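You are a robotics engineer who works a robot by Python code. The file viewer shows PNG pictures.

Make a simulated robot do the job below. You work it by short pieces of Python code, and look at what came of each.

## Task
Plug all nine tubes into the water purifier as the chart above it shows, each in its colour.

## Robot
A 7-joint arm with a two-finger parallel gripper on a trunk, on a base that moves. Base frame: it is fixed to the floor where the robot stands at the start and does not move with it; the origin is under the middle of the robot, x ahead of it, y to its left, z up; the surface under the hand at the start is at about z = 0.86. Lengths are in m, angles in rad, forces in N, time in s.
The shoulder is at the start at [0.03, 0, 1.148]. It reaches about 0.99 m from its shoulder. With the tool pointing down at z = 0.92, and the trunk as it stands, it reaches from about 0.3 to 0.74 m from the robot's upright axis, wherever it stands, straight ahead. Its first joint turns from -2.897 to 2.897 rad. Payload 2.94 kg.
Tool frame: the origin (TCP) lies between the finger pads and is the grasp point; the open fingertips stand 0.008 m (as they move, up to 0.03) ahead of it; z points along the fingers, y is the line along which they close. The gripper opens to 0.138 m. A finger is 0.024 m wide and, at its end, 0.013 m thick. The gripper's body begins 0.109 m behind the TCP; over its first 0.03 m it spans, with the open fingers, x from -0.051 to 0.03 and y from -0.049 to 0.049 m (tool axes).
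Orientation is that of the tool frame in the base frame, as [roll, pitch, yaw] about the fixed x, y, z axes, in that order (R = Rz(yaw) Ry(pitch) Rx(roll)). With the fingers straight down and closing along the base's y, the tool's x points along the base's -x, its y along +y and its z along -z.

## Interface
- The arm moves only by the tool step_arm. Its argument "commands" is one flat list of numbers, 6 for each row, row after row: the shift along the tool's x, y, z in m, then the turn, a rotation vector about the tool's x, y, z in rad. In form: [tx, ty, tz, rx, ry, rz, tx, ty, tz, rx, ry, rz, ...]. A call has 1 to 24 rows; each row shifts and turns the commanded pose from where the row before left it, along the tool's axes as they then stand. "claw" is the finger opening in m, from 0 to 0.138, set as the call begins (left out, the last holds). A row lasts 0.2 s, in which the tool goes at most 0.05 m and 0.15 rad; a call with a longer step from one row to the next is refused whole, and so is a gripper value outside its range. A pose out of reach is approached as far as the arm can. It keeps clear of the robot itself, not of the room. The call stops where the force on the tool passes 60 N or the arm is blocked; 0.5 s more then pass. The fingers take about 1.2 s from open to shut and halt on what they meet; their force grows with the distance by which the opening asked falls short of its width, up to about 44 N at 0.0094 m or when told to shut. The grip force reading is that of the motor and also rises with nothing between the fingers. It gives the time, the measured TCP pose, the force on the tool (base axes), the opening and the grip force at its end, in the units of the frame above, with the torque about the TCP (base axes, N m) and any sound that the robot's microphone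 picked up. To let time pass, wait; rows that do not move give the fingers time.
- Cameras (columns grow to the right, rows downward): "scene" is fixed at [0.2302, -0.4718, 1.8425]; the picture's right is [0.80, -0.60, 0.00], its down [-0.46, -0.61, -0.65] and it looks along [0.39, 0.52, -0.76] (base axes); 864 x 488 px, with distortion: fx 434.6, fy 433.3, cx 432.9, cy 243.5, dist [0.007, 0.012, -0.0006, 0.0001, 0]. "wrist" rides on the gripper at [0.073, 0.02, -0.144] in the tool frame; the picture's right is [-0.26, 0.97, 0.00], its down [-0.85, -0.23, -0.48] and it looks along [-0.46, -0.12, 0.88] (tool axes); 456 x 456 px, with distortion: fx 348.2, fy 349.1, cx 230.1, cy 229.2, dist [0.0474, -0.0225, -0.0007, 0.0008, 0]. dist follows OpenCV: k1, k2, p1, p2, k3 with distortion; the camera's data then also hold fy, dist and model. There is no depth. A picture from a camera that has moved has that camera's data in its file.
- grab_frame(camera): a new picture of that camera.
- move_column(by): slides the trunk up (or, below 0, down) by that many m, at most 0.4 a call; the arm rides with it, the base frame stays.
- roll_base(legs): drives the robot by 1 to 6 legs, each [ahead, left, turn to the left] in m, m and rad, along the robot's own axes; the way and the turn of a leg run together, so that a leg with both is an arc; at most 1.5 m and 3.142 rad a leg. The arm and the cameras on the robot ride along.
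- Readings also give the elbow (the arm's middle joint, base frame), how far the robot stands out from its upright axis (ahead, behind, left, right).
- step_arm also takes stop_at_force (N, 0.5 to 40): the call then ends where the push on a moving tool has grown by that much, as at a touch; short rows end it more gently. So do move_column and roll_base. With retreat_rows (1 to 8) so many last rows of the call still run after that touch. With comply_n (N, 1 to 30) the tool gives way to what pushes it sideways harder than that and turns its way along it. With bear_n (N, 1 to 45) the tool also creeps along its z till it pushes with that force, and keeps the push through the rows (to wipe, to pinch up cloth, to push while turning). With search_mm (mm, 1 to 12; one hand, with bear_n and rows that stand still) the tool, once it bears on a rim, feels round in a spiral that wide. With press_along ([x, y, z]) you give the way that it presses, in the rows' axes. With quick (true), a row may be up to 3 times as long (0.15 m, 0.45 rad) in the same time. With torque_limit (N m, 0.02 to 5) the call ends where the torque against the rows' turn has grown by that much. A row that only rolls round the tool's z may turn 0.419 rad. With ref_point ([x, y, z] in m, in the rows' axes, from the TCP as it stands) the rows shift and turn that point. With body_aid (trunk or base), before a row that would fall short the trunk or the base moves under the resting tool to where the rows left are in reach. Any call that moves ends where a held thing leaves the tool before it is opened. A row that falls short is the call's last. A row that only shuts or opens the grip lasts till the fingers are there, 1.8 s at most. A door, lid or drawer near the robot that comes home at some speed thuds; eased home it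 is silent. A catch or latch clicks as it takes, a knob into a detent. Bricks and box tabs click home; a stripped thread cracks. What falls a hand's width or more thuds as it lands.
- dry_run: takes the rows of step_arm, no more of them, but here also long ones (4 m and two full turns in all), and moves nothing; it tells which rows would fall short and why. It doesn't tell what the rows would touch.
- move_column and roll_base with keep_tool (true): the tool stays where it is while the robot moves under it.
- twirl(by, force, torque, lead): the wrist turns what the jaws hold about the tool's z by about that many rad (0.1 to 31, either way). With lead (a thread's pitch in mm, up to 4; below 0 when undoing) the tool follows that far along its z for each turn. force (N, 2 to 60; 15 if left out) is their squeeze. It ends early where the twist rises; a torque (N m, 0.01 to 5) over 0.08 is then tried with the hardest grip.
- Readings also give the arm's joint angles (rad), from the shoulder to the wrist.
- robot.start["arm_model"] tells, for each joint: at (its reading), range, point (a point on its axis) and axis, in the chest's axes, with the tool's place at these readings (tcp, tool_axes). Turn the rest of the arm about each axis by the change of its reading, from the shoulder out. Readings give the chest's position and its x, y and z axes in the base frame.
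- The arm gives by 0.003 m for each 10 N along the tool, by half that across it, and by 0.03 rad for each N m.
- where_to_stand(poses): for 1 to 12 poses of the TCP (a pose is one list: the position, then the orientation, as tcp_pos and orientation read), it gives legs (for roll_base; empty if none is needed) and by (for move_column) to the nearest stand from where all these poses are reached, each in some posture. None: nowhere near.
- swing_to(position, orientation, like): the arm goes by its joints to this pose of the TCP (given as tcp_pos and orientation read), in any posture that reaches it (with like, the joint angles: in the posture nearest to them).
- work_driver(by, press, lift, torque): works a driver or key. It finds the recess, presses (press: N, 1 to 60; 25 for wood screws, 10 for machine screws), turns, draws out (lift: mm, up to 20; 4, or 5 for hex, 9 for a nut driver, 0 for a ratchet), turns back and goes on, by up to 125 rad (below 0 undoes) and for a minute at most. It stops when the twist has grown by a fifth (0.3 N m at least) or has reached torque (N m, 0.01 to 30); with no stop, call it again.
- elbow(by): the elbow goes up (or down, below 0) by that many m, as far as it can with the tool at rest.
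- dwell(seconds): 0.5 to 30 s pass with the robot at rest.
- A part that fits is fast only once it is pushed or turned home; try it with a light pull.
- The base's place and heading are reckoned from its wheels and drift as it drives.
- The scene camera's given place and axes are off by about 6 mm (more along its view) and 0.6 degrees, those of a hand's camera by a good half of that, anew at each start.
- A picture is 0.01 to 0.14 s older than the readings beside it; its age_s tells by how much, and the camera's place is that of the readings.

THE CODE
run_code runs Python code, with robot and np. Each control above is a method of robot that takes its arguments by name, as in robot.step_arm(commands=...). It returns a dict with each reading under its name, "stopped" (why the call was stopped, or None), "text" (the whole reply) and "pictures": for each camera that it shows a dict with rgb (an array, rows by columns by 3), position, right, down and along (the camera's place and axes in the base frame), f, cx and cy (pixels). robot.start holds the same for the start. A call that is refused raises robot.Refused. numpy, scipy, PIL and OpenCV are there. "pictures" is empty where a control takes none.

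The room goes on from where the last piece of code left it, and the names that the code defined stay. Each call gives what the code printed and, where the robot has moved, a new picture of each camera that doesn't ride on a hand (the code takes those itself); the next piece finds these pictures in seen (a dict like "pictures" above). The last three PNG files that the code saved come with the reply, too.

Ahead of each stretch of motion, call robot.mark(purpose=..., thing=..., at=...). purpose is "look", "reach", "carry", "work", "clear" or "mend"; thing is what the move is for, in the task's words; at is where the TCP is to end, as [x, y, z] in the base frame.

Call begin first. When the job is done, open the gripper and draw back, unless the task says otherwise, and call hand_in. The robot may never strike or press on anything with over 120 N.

Request:
begin()

```text
The code runs in /workdir/runs/start0.
t: 0.0
tcp_pos: [0.3062, 0.1758, 1.2985]
orientation: [3.141, 0.0, 3.141]
contact_force: [0.2, 0.3, 0.1]
wrist_torque: [0.01, 0.01, 0.02]
opening: 0.138
grip_force: 0.1
joint angles: [-0.445, -0.147, 0.103, 1.637, 0.016, 1.649, 0.548]
elbow: [0.0081, -0.0053, 1.5082]
trunk travel left (down, up): [-0.368, 0.086]
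robot x, y, heading: [-0.0025, 0.0004, 0.007]
stands out: [0.358, 0.283, 0.283, 0.283]
chest position: [-0.0013, 0.0001, 1.1472]
chest axes: [[1.0, 0.0, 0.0], [0.0, 1.0, 0.0], [0.0, 0.0, 1.0]]
at 0 s; pictures: scene
```

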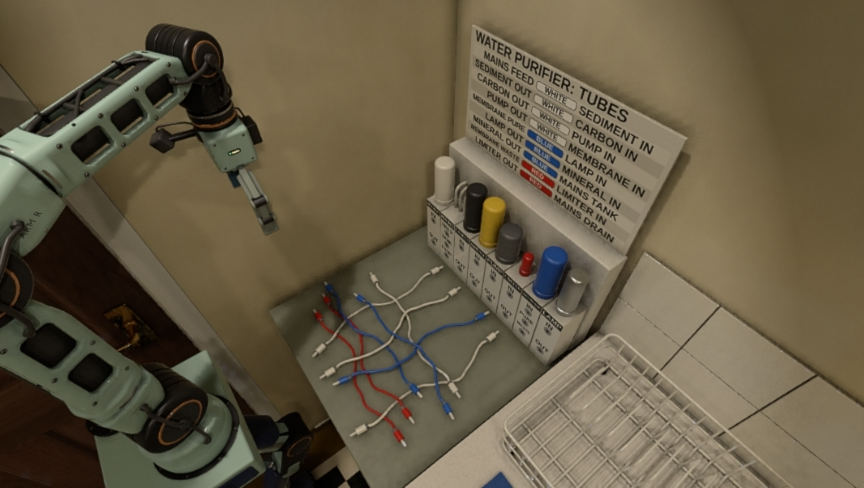

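```python
from PIL import Image
import cv2, json
print({k:(v if k!='pictures' else None) for k,v in robot.start.items()})
s=robot.grab_frame(camera='scene'); w=robot.grab_frame(camera='wrist')
print(s.keys(), s['text'])
ps=s['pictures']['scene']; pw=w['pictures']['wrist']
print({k:v for k,v in ps.items() if k!='rgb'})
print({k:v for k,v in pw.items() if k!='rgb'})
def save(name,rgb,box=None,sc=1):
    im=Image.fromarray(rgb)
    if box: im=im.crop(box)
    if sc!=1: im=im.resize((int(im.width*sc),int(im.height*sc)),Image.LANCZOS)
    im.save(name)
save('a.png',ps['rgb'],(410,10,700,380),4)
save('b.png',ps['rgb'],(260,230,560,488),4)
save('c.png',pw['rgb'],None,2)
```

```text
{'stopped': None, 'text': 't: 0.0\ntcp_pos: [0.3062, 0.1758, 1.2985]\norientation: [3.141, 0.0, 3.141]\ncontact_force: [0.2, 0.3, 0.1]\nwrist_torque: [0.01, 0.01, 0.02]\nopening: 0.138\ngrip_force: 0.1\njoint angles: [-0.445, -0.147, 0.103, 1.637, 0.016, 1.649, 0.548]\nelbow: [0.0081, -0.0053, 1.5082]\ntrunk travel left (down, up): [-0.368, 0.086]\nrobot x, y, heading: [-0.0025, 0.0004, 0.007]\nstands out: [0.358, 0.283, 0.283, 0.283]\nchest position: [-0.0013, 0.0001, 1.1472]\nchest axes: [[1.0, 0.0, 0.0], [0.0, 1.0, 0.0], [0.0, 0.0, 1.0]]', 't': 0.0, 'tcp_pos': [0.3062, 0.1758, 1.2985], 'orientation': [3.141, 0.0, 3.141], 'contact_force': [0.2, 0.3, 0.1], 'wrist_torque': [0.01, 0.01, 0.02], 'opening': 0.138, 'grip_force': 0.1, 'joint angles': [-0.445, -0.147, 0.103, 1.637, 0.016, 1.649, 0.548], 'elbow': [0.0081, -0.0053, 1.5082], 'trunk travel left (down, up)': [-0.368, 0.086], 'robot x, y, heading': [-0.0025, 0.0004, 0.007], 'stands out': [0.358, 0.283, 0.283, 0.283], 'chest position': [-0.0013, 0.0001, 1.1472], 'chest axes': [[1.0, 0.0, 0.0], [0.0, 1.0, 0.0], [0.0, 0.0, 1.0]], 'pictures': None,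 'arm_model': {'at': [-0.44471, -0.14591, 0.10367, 1.63694, 0.01518, 1.64934, 0.54821], 'range': [[-2.86234, 2.86234], [-1.46608, 2.05949], [-2.56563, 2.56563], [0.03491, 2.56563], [-2.86234, 2.86234], [-2.00713, 2.00713], [-3.00197, 3.00197]], 'point': [[0.03, 0.0, -0.14], [0.03, 0.0, 0.0], [0.0158, -0.0067, 0.1069], [0.0116, -0.0048, 0.3611], [0.1043, 0.0524, 0.404], [0.3068, 0.1761, 0.4228], [0.3068, 0.1761, 0.3528]], 'axis': [[0.0, 0.0, -1.0], [-0.4301, 0.9028, 0.0], [-0.1313, -0.0625, 0.9894], [-0.5203, 0.8538, -0.0151], [0.8507, 0.5198, 0.0789], [-0.5214, 0.8533, 0.0], [0.0003, 0.0002, -1.0]], 'slides': [False, False, False, False, False, False, False], 'tcp': [0.3069, 0.1762, 0.1508], 'tool_axes': [[-1.0, -0.0002, -0.0003], [-0.0002, 1.0, 0.0002], [0.0003, 0.0002, -1.0]]}}
dict_keys(['stopped', 'text', 'taken', 'pictures']) taken
{'position': array([ 0.2302, -0.4718,  1.8425]), 'right': array([ 0.8005, -0.5994,  0.    ]), 'down': array([-0.458 , -0.6117, -0.6451]), 'along': array([ 0.3866,  0.5164, -0.7641]), 'f': 434.6, 'cx': 432.9, 'cy': 243.5, 'fy': 433.3, 'dist': array([ 0.007 ,  0.012 , -0.0006,  0.0001,  0.    ]), 'model': 'radial', 'age_s': 0.133}
{'position': array([0.2348, 0.1938, 1.4431]), 'right': array([2.630e-01, 9.648e-01, 2.000e-04]), 'down': array([ 0.8482, -0.2313,  0.4765]), 'along': array([ 0.4598, -0.1251, -0.8792]), 'f': 348.2, 'cx': 230.1, 'cy': 229.2, 'fy': 349.1, 'dist': array([ 0.0474, -0.0225, -0.0007,  0.0008,  0.    ]), 'model': 'radial', 'age_s': 0.132}
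at 0 s; pictures: a.png, b.png, c.png
```

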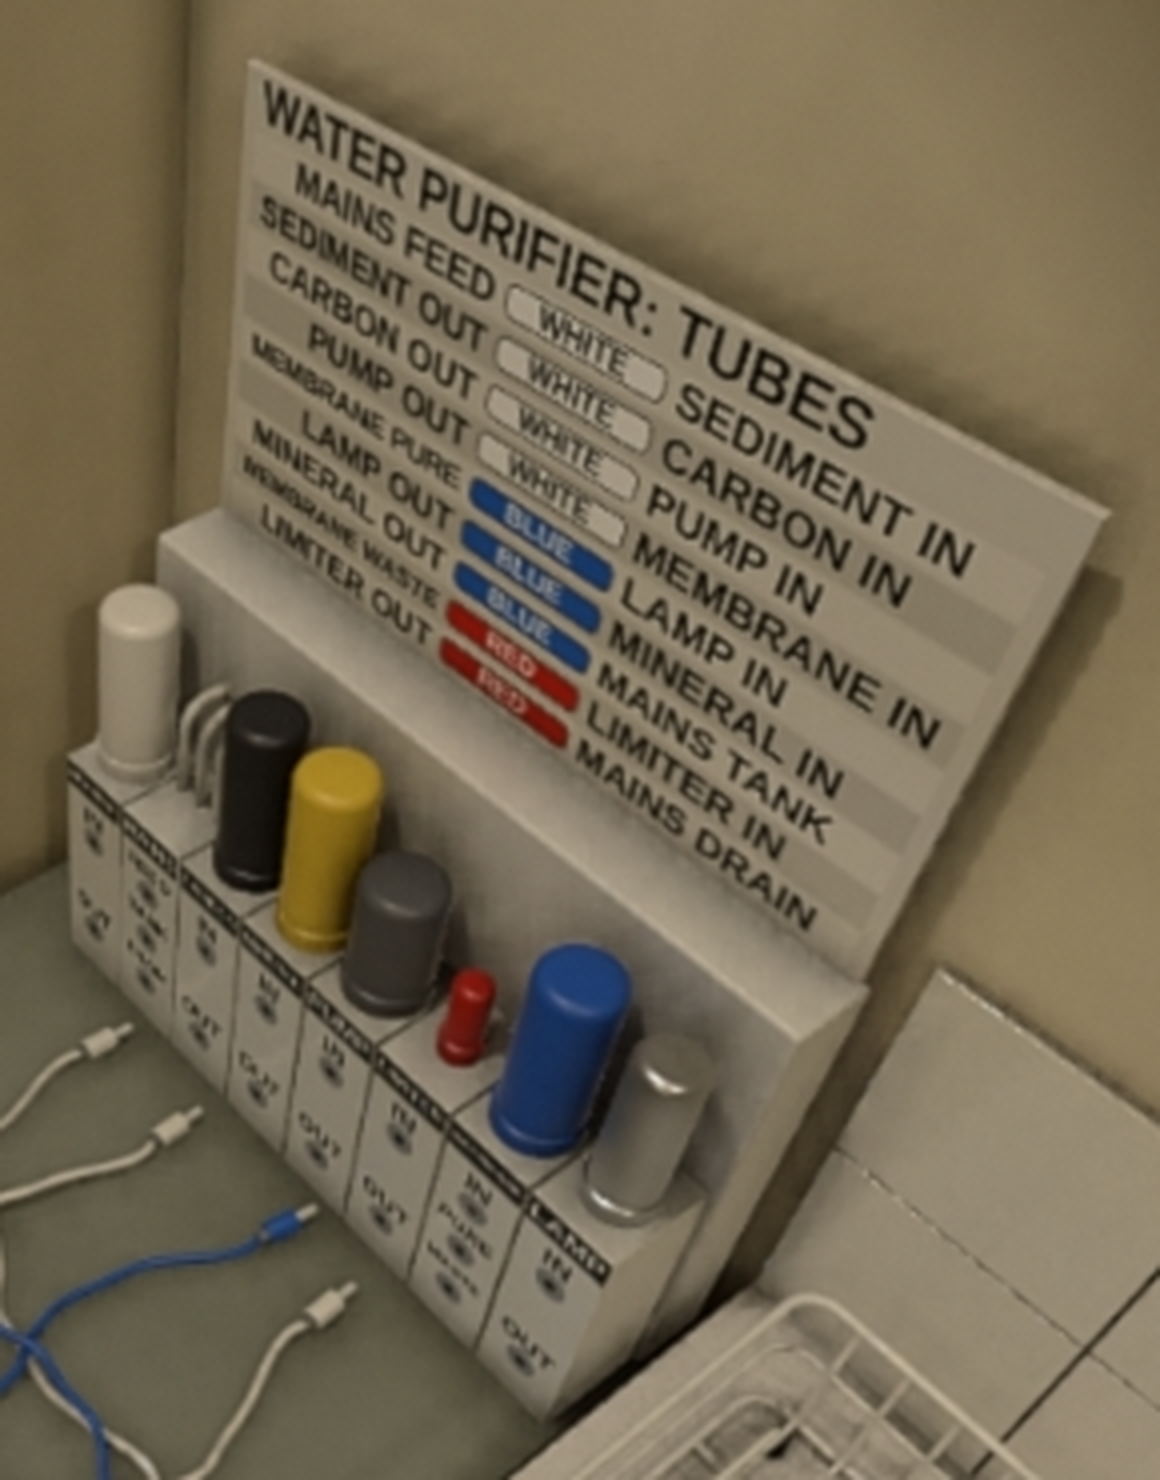

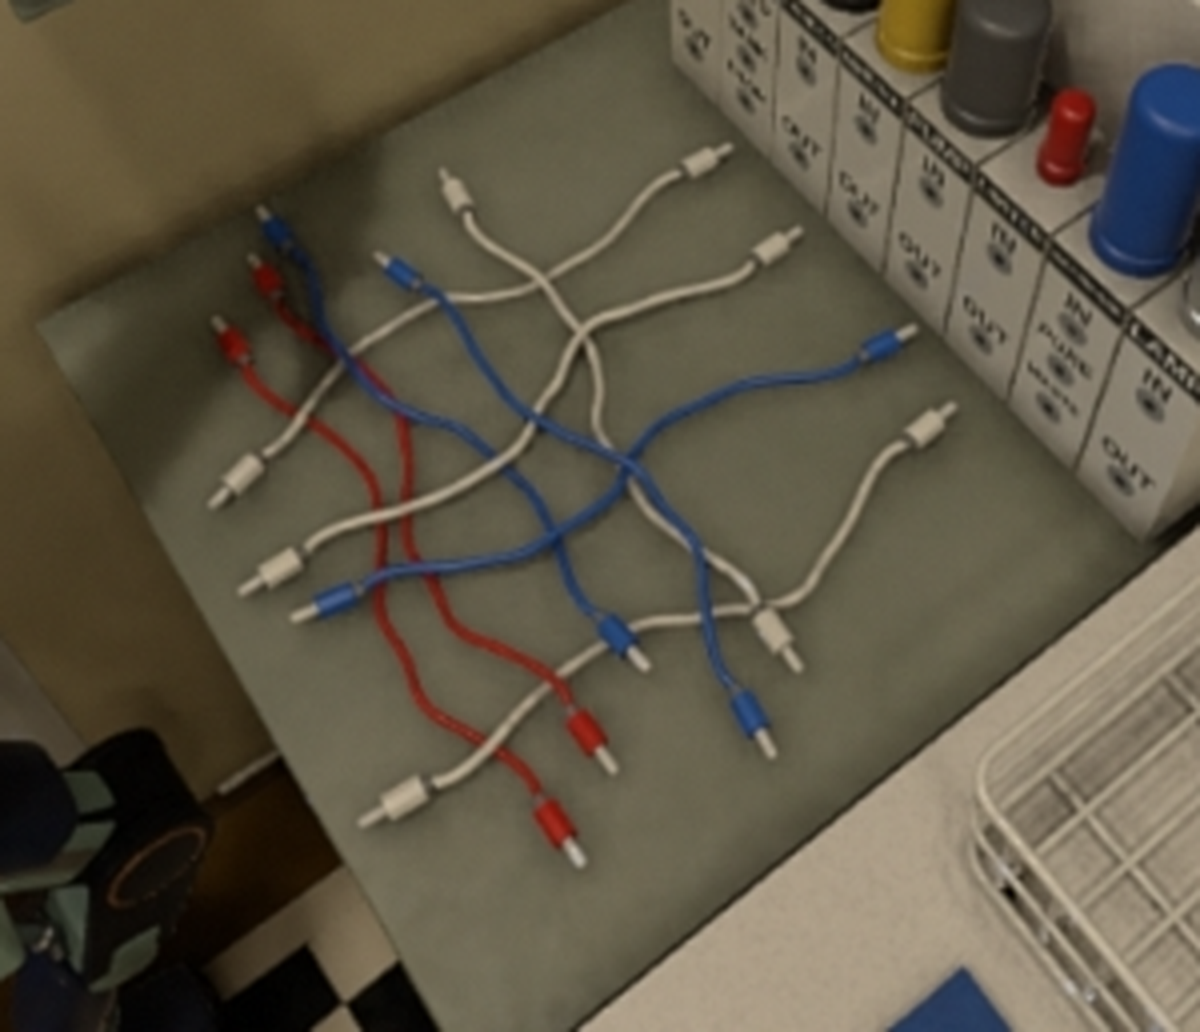

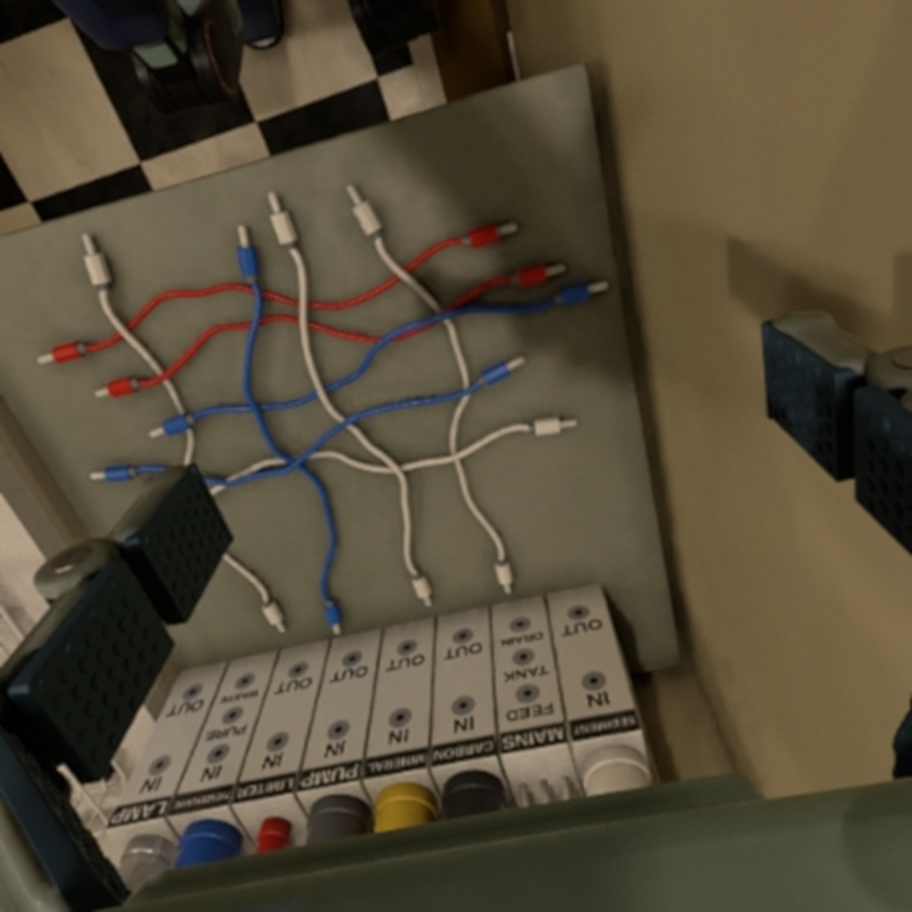

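```python
from scipy.spatial.transform import Rotation as Rot
def Kof(p): return np.array([[p['f'],0,p['cx']],[0,p['fy'],p['cy']],[0,0,1.]])
def Rof(p): return np.array([p['right'],p['down'],p['along']])
def ray(p,uv):
    n=cv2.undistortPoints(np.array([[uv]],float),Kof(p),np.array(p['dist']))[0,0]
    d=Rof(p).T@np.array([n[0],n[1],1.]); return d/np.linalg.norm(d)
def proj(p,X):
    X=np.atleast_2d(np.array(X,float)); Xc=(X-p['position'])@Rof(p).T
    return cv2.projectPoints(Xc,np.zeros(3),np.zeros(3),Kof(p),np.array(p['dist']))[0][:,0,:]
def onplane(p,uv,n,d):
    r=ray(p,uv); n=np.array(n,float); t=(d-n@p['position'])/(n@r); return p['position']+t*r
def onz(p,uv,z): return onplane(p,uv,[0,0,1],z)
def tri(obs):
    A=np.zeros((3,3));b=np.zeros(3)
    for p,uv in obs:
        r=ray(p,uv);M=np.eye(3)-np.outer(r,r);A+=M;b+=M@p['position']
    X=np.linalg.solve(A,b)
    return X,[np.round(proj(p,X)[0]-np.array(uv),1) for p,uv in obs]
from PIL import ImageDraw
def zoom(name,rgb,box,sc,grid=10,pts=None):
    im=Image.fromarray(rgb).crop(box); im=im.resize((im.width*sc,im.height*sc),Image.BICUBIC)
    d=ImageDraw.Draw(im)
    if grid:
        for x in range((box[0]//grid+1)*grid,box[2],grid):
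            X=(x-box[0]+.5)*sc; d.line([(X,0),(X,6)],fill=(255,255,0)); d.text((X+2,6),str(x),fill=(255,255,0))
        for y in range((box[1]//grid+1)*grid,box[3],grid):
            Y=(y-box[1]+.5)*sc; d.line([(0,Y),(6,Y)],fill=(255,255,0)); d.text((8,Y-4),str(y),fill=(255,255,0))
    if pts is not None:
        for (u,v) in pts:
            X=(u-box[0]+.5)*sc;Y=(v-box[1]+.5)*sc
            d.line([(X-4,Y),(X+4,Y)],fill=(0,255,0)); d.line([(X,Y-4),(X,Y+4)],fill=(0,255,0))
    im.save(name)
def avg(cam,n=6):
    fr=[robot.grab_frame(camera=cam)['pictures'][cam] for i in range(n)]
    p=dict(fr[-1]); p['rgb']=np.mean([f['rgb'] for f in fr],0).round().astype(np.uint8); return p
ps0=avg('scene'); pw0=avg('wrist')
zoom('a.png',ps0['rgb'],(415,190,585,375),7)
zoom('b.png',pw0['rgb'],(40,280,340,430),5)
```

```text
at 0 s; pictures: a.png, b.png
```

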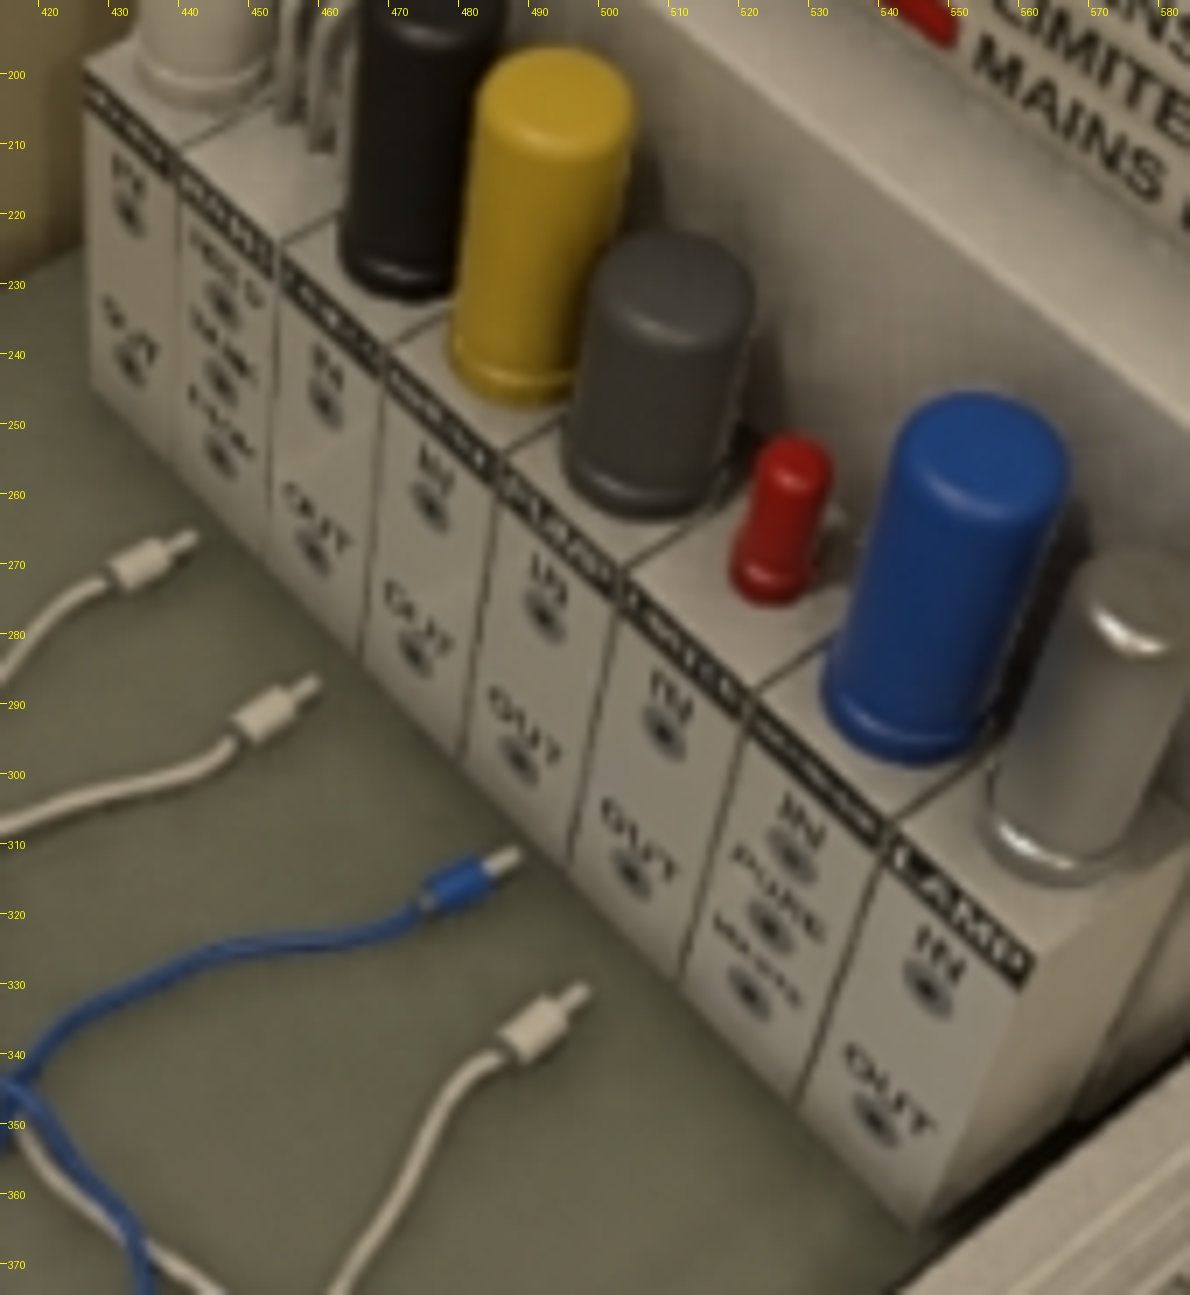

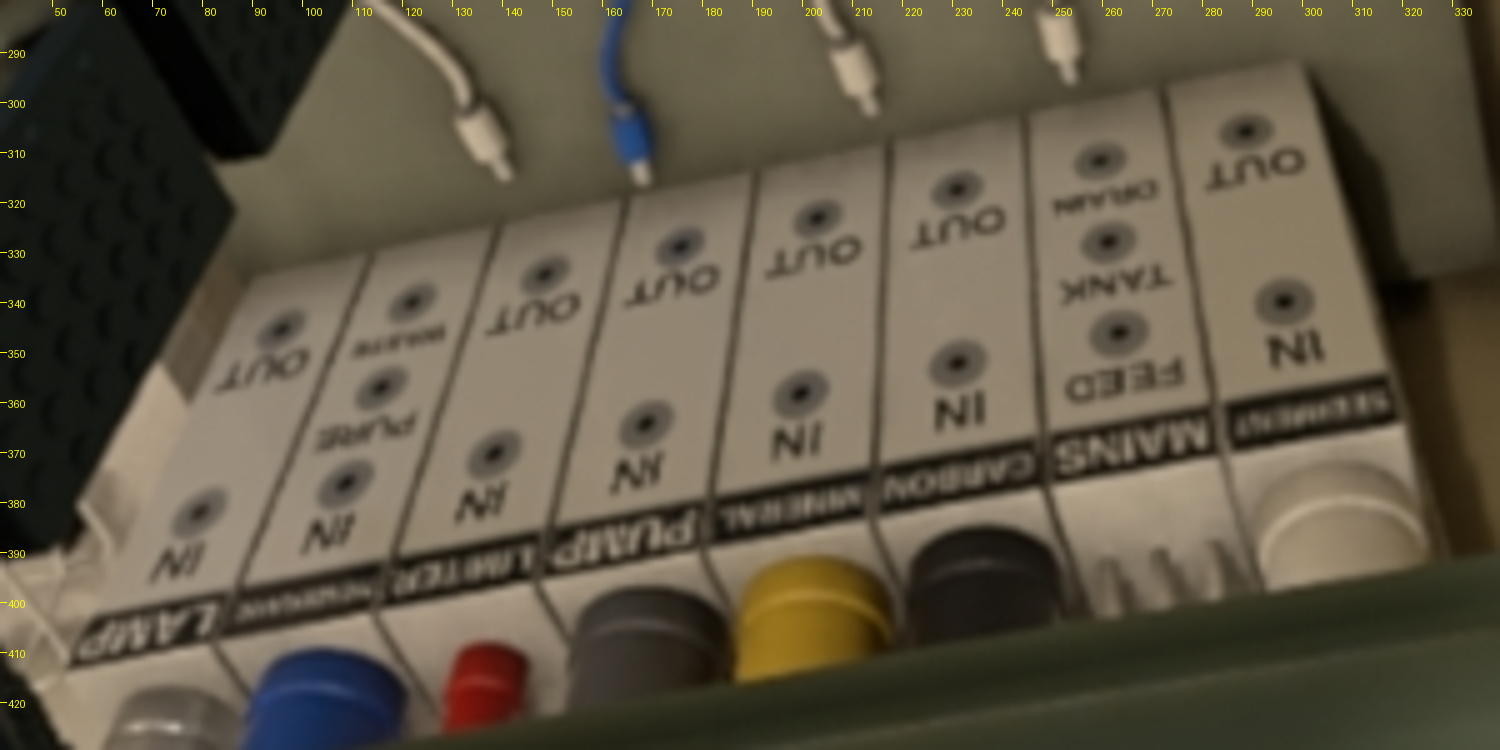

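```python
def z2p(box,sc,X,Y): return np.array([box[0]+X/sc-.5,box[1]+Y/sc-.5])
bs=(415,190);bw=(40,280)
P={'SED_IN':((128,214),(1284,301)),'SED_OUT':((130,367),(1246,131)),
'FEED':((224,307),(1118,332)),'TANK':((222,383),(1108,241)),'DRAIN':((221,457),(1100,160)),
'CAR_IN':((326,405),(958,363)),'CAR_OUT':((315,552),(957,189)),
'MIN_IN':((430,508),(801,393)),'MIN_OUT':((415,655),(817,217)),
'PUMP_IN':((544,617),(646,424)),'PUMP_OUT':((519,760),(680,246)),
'LIM_IN':((663,733),(494,453)),'LIM_OUT':((631,874),(545,273)),
'MEM_IN':((792,857),(345,482)),'PURE':((770,928),(381,386)),'WASTE':((750,995),(412,302)),
'LAMP_IN':((927,988),(199,511)),'LAMP_OUT':((877,1121),(282,329))}
ports0={}
for k,(a,b) in P.items():
    X,r=tri([(ps0,z2p(bs,7,*a)),(pw0,z2p(bw,5,*b))]); ports0[k]=X
    print(k,X.round(4),r)
zoom('a.png',ps0['rgb'],(300,255,510,455),6)
zoom('b.png',pw0['rgb'],(10,80,320,330),5)
```

```text
SED_IN [0.7208 0.182  0.9807] [array([ 0.4, -1.7]), array([-1.6, -2.3])]
SED_OUT [0.7224 0.182  0.8877] [array([ 0.6, -1.7]), array([-1.5, -2.1])]
FEED [0.7209 0.1211 0.9806] [array([ 0.5, -1.6]), array([-1.4, -2.2])]
TANK [0.7214 0.1212 0.9348] [array([ 0.5, -1.5]), array([-1.3, -2. ])]
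DRAIN [0.7227 0.1213 0.8875] [array([ 0.5, -1.5]), array([-1.2, -1.9])]
CAR_IN [0.7216 0.0606 0.9799] [array([ 0.5, -1.6]), array([-1.3, -2.2])]
CAR_OUT [0.722  0.0605 0.8884] [array([ 0.6, -1.4]), array([-1. , -1.8])]
MIN_IN [7.205e-01 2.000e-04 9.806e-01] [array([ 0.6, -1.6]), array([-1.2, -2.1])]
MIN_OUT [ 7.218e-01 -5.000e-04  8.879e-01] [array([ 0.6, -1.4]), array([-1. , -1.7])]
PUMP_IN [ 0.7205 -0.0607  0.9809] [array([ 0.6, -1.5]), array([-1., -2.])]
PUMP_OUT [ 0.721  -0.0608  0.8892] [array([ 0.6, -1.4]), array([-0.9, -1.6])]
LIM_IN [ 0.7199 -0.1214  0.9812] [array([ 0.6, -1.4]), array([-0.9, -1.8])]
LIM_OUT [ 0.7209 -0.1217  0.8886] [array([ 0.6, -1.3]), array([-0.8, -1.5])]
MEM_IN [ 0.72   -0.1823  0.9809] [array([ 0.6, -1.3]), array([-0.8, -1.6])]
PURE [ 0.7205 -0.1824  0.9346] [array([ 0.6, -1.3]), array([-0.8, -1.5])]
WASTE [ 0.7208 -0.1828  0.8889] [array([ 0.7, -1.4]), array([-0.8, -1.6])]
LAMP_IN [ 0.7196 -0.2427  0.9813] [array([ 0.6, -1.3]), array([-0.7, -1.5])]
LAMP_OUT [ 0.7212 -0.2435  0.8885] [array([ 0.6, -1.2]), array([-0.7, -1.4])]
at 0 s; pictures: a.png, b.png
```

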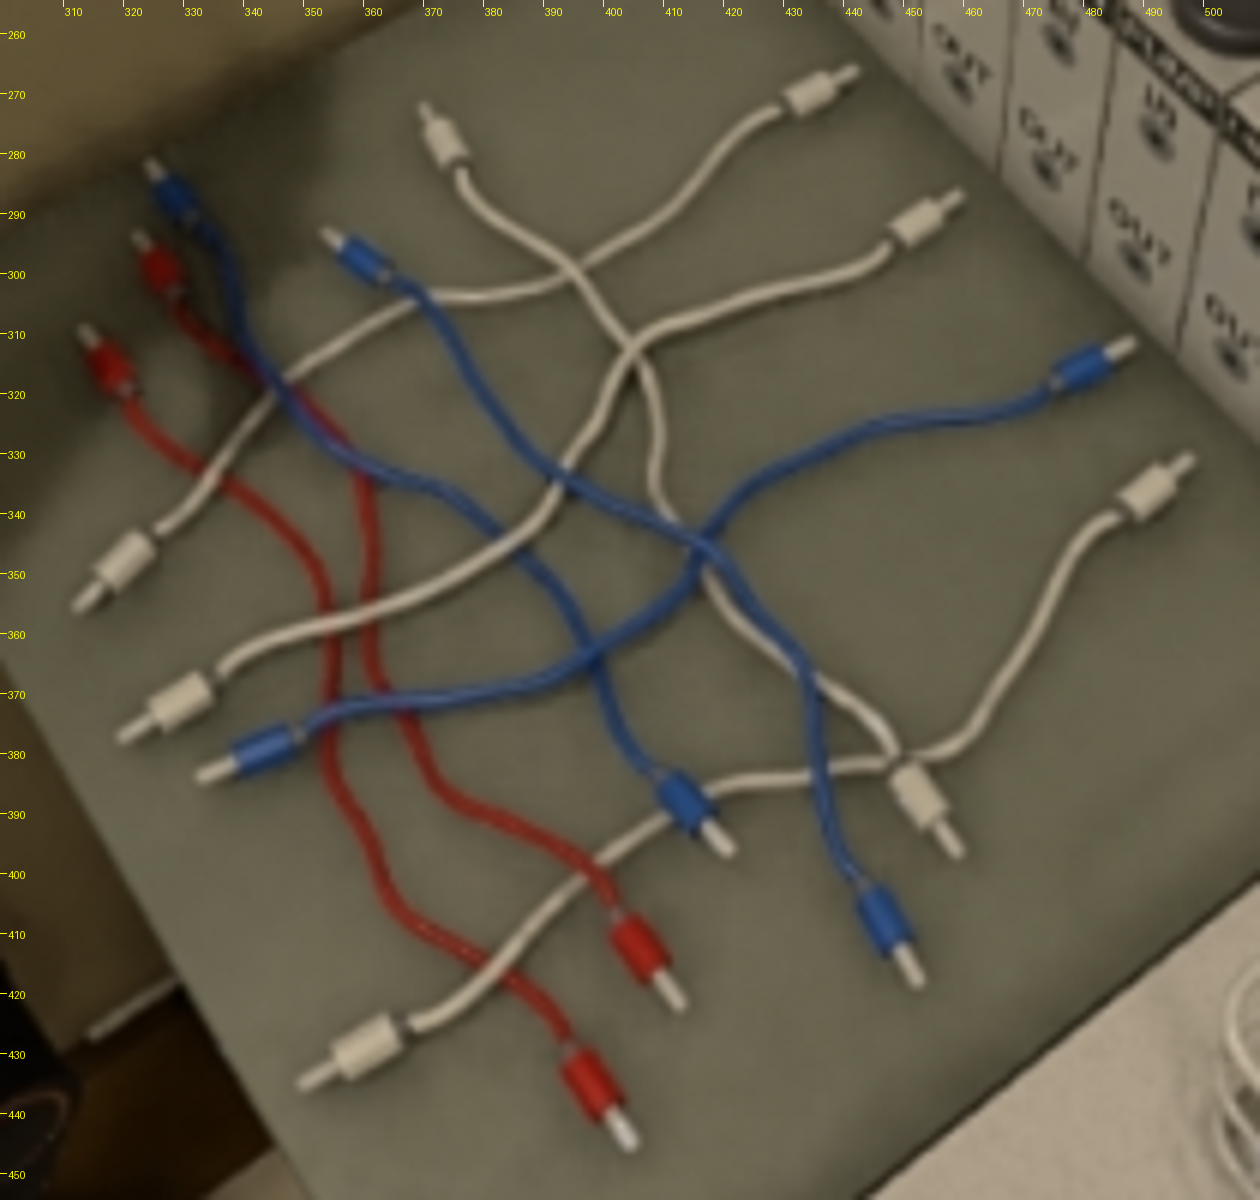

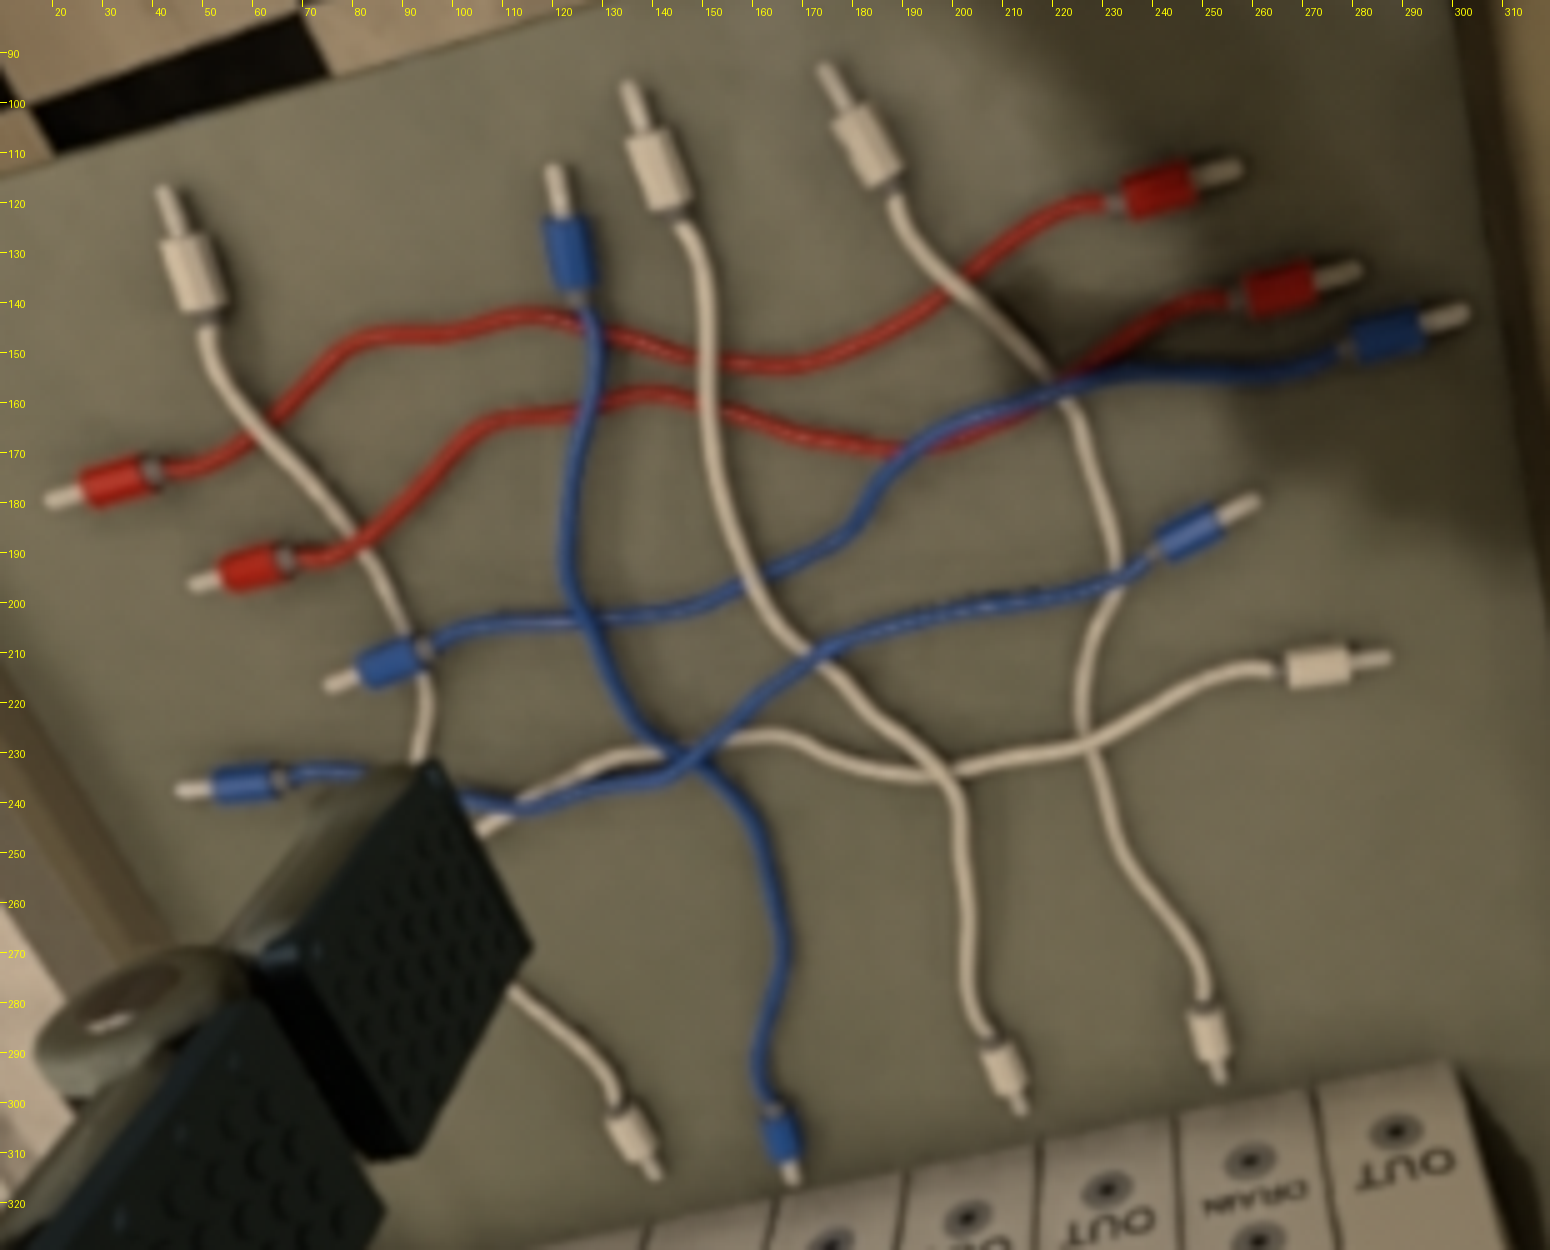

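```python
bs=(300,255);bw=(10,80)
# tip, body front, body rear in scene and wrist
T={'R1L':(((84,328),(97,345),(124,388)),((1242,168),(1194,182),(1124,200))),
'R1R':(((633,1149),(610,1113),(574,1054)),((46,502),(83,492),(143,474))),
'R2L':(((137,233),(149,250),(170,289)),((1362,270),(1314,280),(1247,296))),
'R2R':(((683,1009),(658,975),(622,920)),((190,586),(222,578),(277,563))),
'B1L':(((150,162),(163,180),(190,213)),((1468,312),(1422,324),(1355,345))),
'B1R':(((733,855),(706,823),(667,780)),((325,687),(360,674),(417,653))),
'B2L':(((323,231),(343,246),(383,275)),((1259,498),(1220,516),(1160,548))),
'B2R':(((920,988),(900,950),(870,890)),((177,790),(212,788),(272,781))),
'B3N':(((197,778),(236,763),(292,738)),((553,165),(563,216),(575,290))),
'B3F':(((1134,341),(1107,355),(1062,378)),((794,1185),(786,1158),(775,1112))),
'W1N':(((76,610),(100,586),(145,540)),((823,64),(849,112),(886,182))),
'W1F':(((857,69),(832,82),(790,103)),((1221,1083),(1214,1055),(1204,1012))),
'W2N':(((120,740),(152,718),(205,683)),((626,82),(644,134),(671,207))),
'W2F':(((963,193),(938,208),(896,235)),((1022,1114),(1011,1087),(995,1048))),
'W3N':(((299,1087),(338,1063),(396,1029)),((162,187),(182,238),(205,310))),
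'W3F':(((1194,457),(1169,478),(1127,508)),((657,1178),(643,1152),(620,1113))),
'W4L':(((422,104),(433,124),(456,164)),((1392,658),(1350,663),(1289,668))),
}
pl0={}
for k,(a,b) in T.items():
    Xs=[tri([(ps0,z2p(bs,6,*a[i])),(pw0,z2p(bw,5,*b[i]))])[0] for i in range(3)]
    pl0[k]=Xs
    print(k,*[x.round(3) for x in Xs],'stem',np.linalg.norm(Xs[0]-Xs[1]).round(4),'body',np.linalg.norm(Xs[2]-Xs[1]).round(4))
print(tri([(ps0,(269.5,309)),(pw0,(293,32))]))
```

```text
R1L [0.346 0.209 0.846] [0.346 0.193 0.853] [0.346 0.17  0.848] stem 0.0176 body 0.0241
R1R [ 0.346 -0.222  0.857] [ 0.346 -0.207  0.857] [ 0.346 -0.183  0.859] stem 0.0147 body 0.0242
R2L [0.389 0.241 0.846] [0.387 0.224 0.853] [0.386 0.201 0.851] stem 0.0177 body 0.023
R2R [ 0.388 -0.192  0.853] [ 0.387 -0.178  0.857] [ 0.387 -0.154  0.86 ] stem 0.015 body 0.0238
B1L [0.412 0.273 0.847] [0.411 0.257 0.851] [0.412 0.233 0.85 ] stem 0.0168 body 0.0232
B1R [ 0.435 -0.16   0.862] [ 0.433 -0.144  0.864] [ 0.431 -0.121  0.862] stem 0.0158 body 0.0233
B2L [0.457 0.189 0.85 ] [0.459 0.174 0.853] [0.466 0.151 0.852] stem 0.0154 body 0.0247
B2R [ 0.463 -0.239  0.855] [ 0.465 -0.224  0.857] [ 0.468 -0.2    0.858] stem 0.015 body 0.0242
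B3N [ 0.287 -0.007  0.851] [ 0.302 -0.01   0.851] [ 0.325 -0.015  0.853] stem 0.0158 body 0.0234
B3F [ 0.71  -0.078  0.859] [ 0.695 -0.077  0.858] [ 0.672 -0.073  0.856] stem 0.0144 body 0.0233
W1N [0.281 0.088 0.847] [0.295 0.091 0.849] [0.319 0.096 0.853] stem 0.0145 body 0.0245
W1F [0.705 0.115 0.856] [0.691 0.116 0.856] [0.667 0.117 0.857] stem 0.0145 body 0.0237
W2N [0.27  0.026 0.85 ] [0.285 0.026 0.851] [0.309 0.026 0.853] stem 0.0152 body 0.0235
W2F [0.7   0.029 0.856] [0.685 0.029 0.856] [0.661 0.028 0.858] stem 0.015 body 0.024
W3N [ 0.261 -0.131  0.851] [ 0.277 -0.133  0.852] [ 0.3   -0.136  0.855] stem 0.0158 body 0.0232
W3F [ 0.693 -0.136  0.856] [ 0.678 -0.137  0.855] [ 0.654 -0.137  0.856] stem 0.0148 body 0.024
W4L [0.53  0.223 0.852] [0.527 0.207 0.855] [0.525 0.185 0.85 ] stem 0.0161 body 0.0231
(array([0.25146844, 0.28670781, 0.83578452]), [array([ 0.5, -0.3]), array([-0.2, -1.2])])
at 0 s; pictures: none, as the robot has not moved
```

```python
def topview(p,z=0.853,xr=(0.22,0.76),yr=(-0.32,0.32),res=0.0005,name=None,grid=True):
    xs=np.arange(xr[1],xr[0],-res); ys=np.arange(yr[1],yr[0],-res)
    Yg,Xg=np.meshgrid(ys,xs)
    Pw=np.stack([Xg,Yg,np.full_like(Xg,z)],-1).reshape(-1,3)
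    uv=fproj(p,Pw).reshape(Xg.shape+(2,)).astype(np.float32)
    im=cv2.remap(p['rgb'],uv[...,0],uv[...,1],cv2.INTER_CUBIC)
    if name:
        I=Image.fromarray(np.clip(im*1.25,0,255).astype(np.uint8)); d=ImageDraw.Draw(I)
        st=0.05 if (xr[1]-xr[0])>0.2 else 0.01
        for x in np.arange(np.ceil(xr[0]/st)*st,xr[1],st):
            r=(xr[1]-x)/res; d.line([(0,r),(8,r)],fill=(255,255,0)); d.text((10,r-5),'%.2f'%x,fill=(255,255,0))
        for y in np.arange(np.ceil(yr[0]/st)*st,yr[1],st):
            c=(yr[1]-y)/res; d.line([(c,0),(c,8)],fill=(255,255,0)); d.text((c-12,10),'%.2f'%y,fill=(255,255,0))
        I.save(name)
    return im
def fproj(p,X):
    X=np.atleast_2d(X); Xc=(X-p['position'])@Rof(p).T
    z=np.maximum(Xc[:,2],1e-3); x=Xc[:,0]/z;y=Xc[:,1]/z
    k1,k2,p1,p2,k3=p['dist']; r2=np.minimum(x*x+y*y,2.0); g=1+k1*r2+k2*r2*r2
    xd=x*g+2*p1*x*y+p2*(r2+2*x*x); yd=y*g+p1*(r2+2*y*y)+2*p2*x*y
    return np.stack([p['f']*xd+p['cx'],p['fy']*yd+p['cy']],-1)
topview(pw0,name='a.png'); topview(ps0,name='b.png')
zoom('c.png',ps0['rgb'],(130,70,300,245),6)
print('table left edge',onz(pw0,(293,32),0.847),onz(pw0,(339,332),0.847),onz(ps0,(270,309),0.847),onz(ps0,(425,226),0.847))
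```

```text
table left edge [0.25278474 0.2850291  0.847     ] [0.87070409 0.27962091 0.847     ] [0.25065511 0.27739329 0.847     ] [0.75697863 0.27275054 0.847     ]
at 0 s; pictures: a.png, b.png, c.png
```

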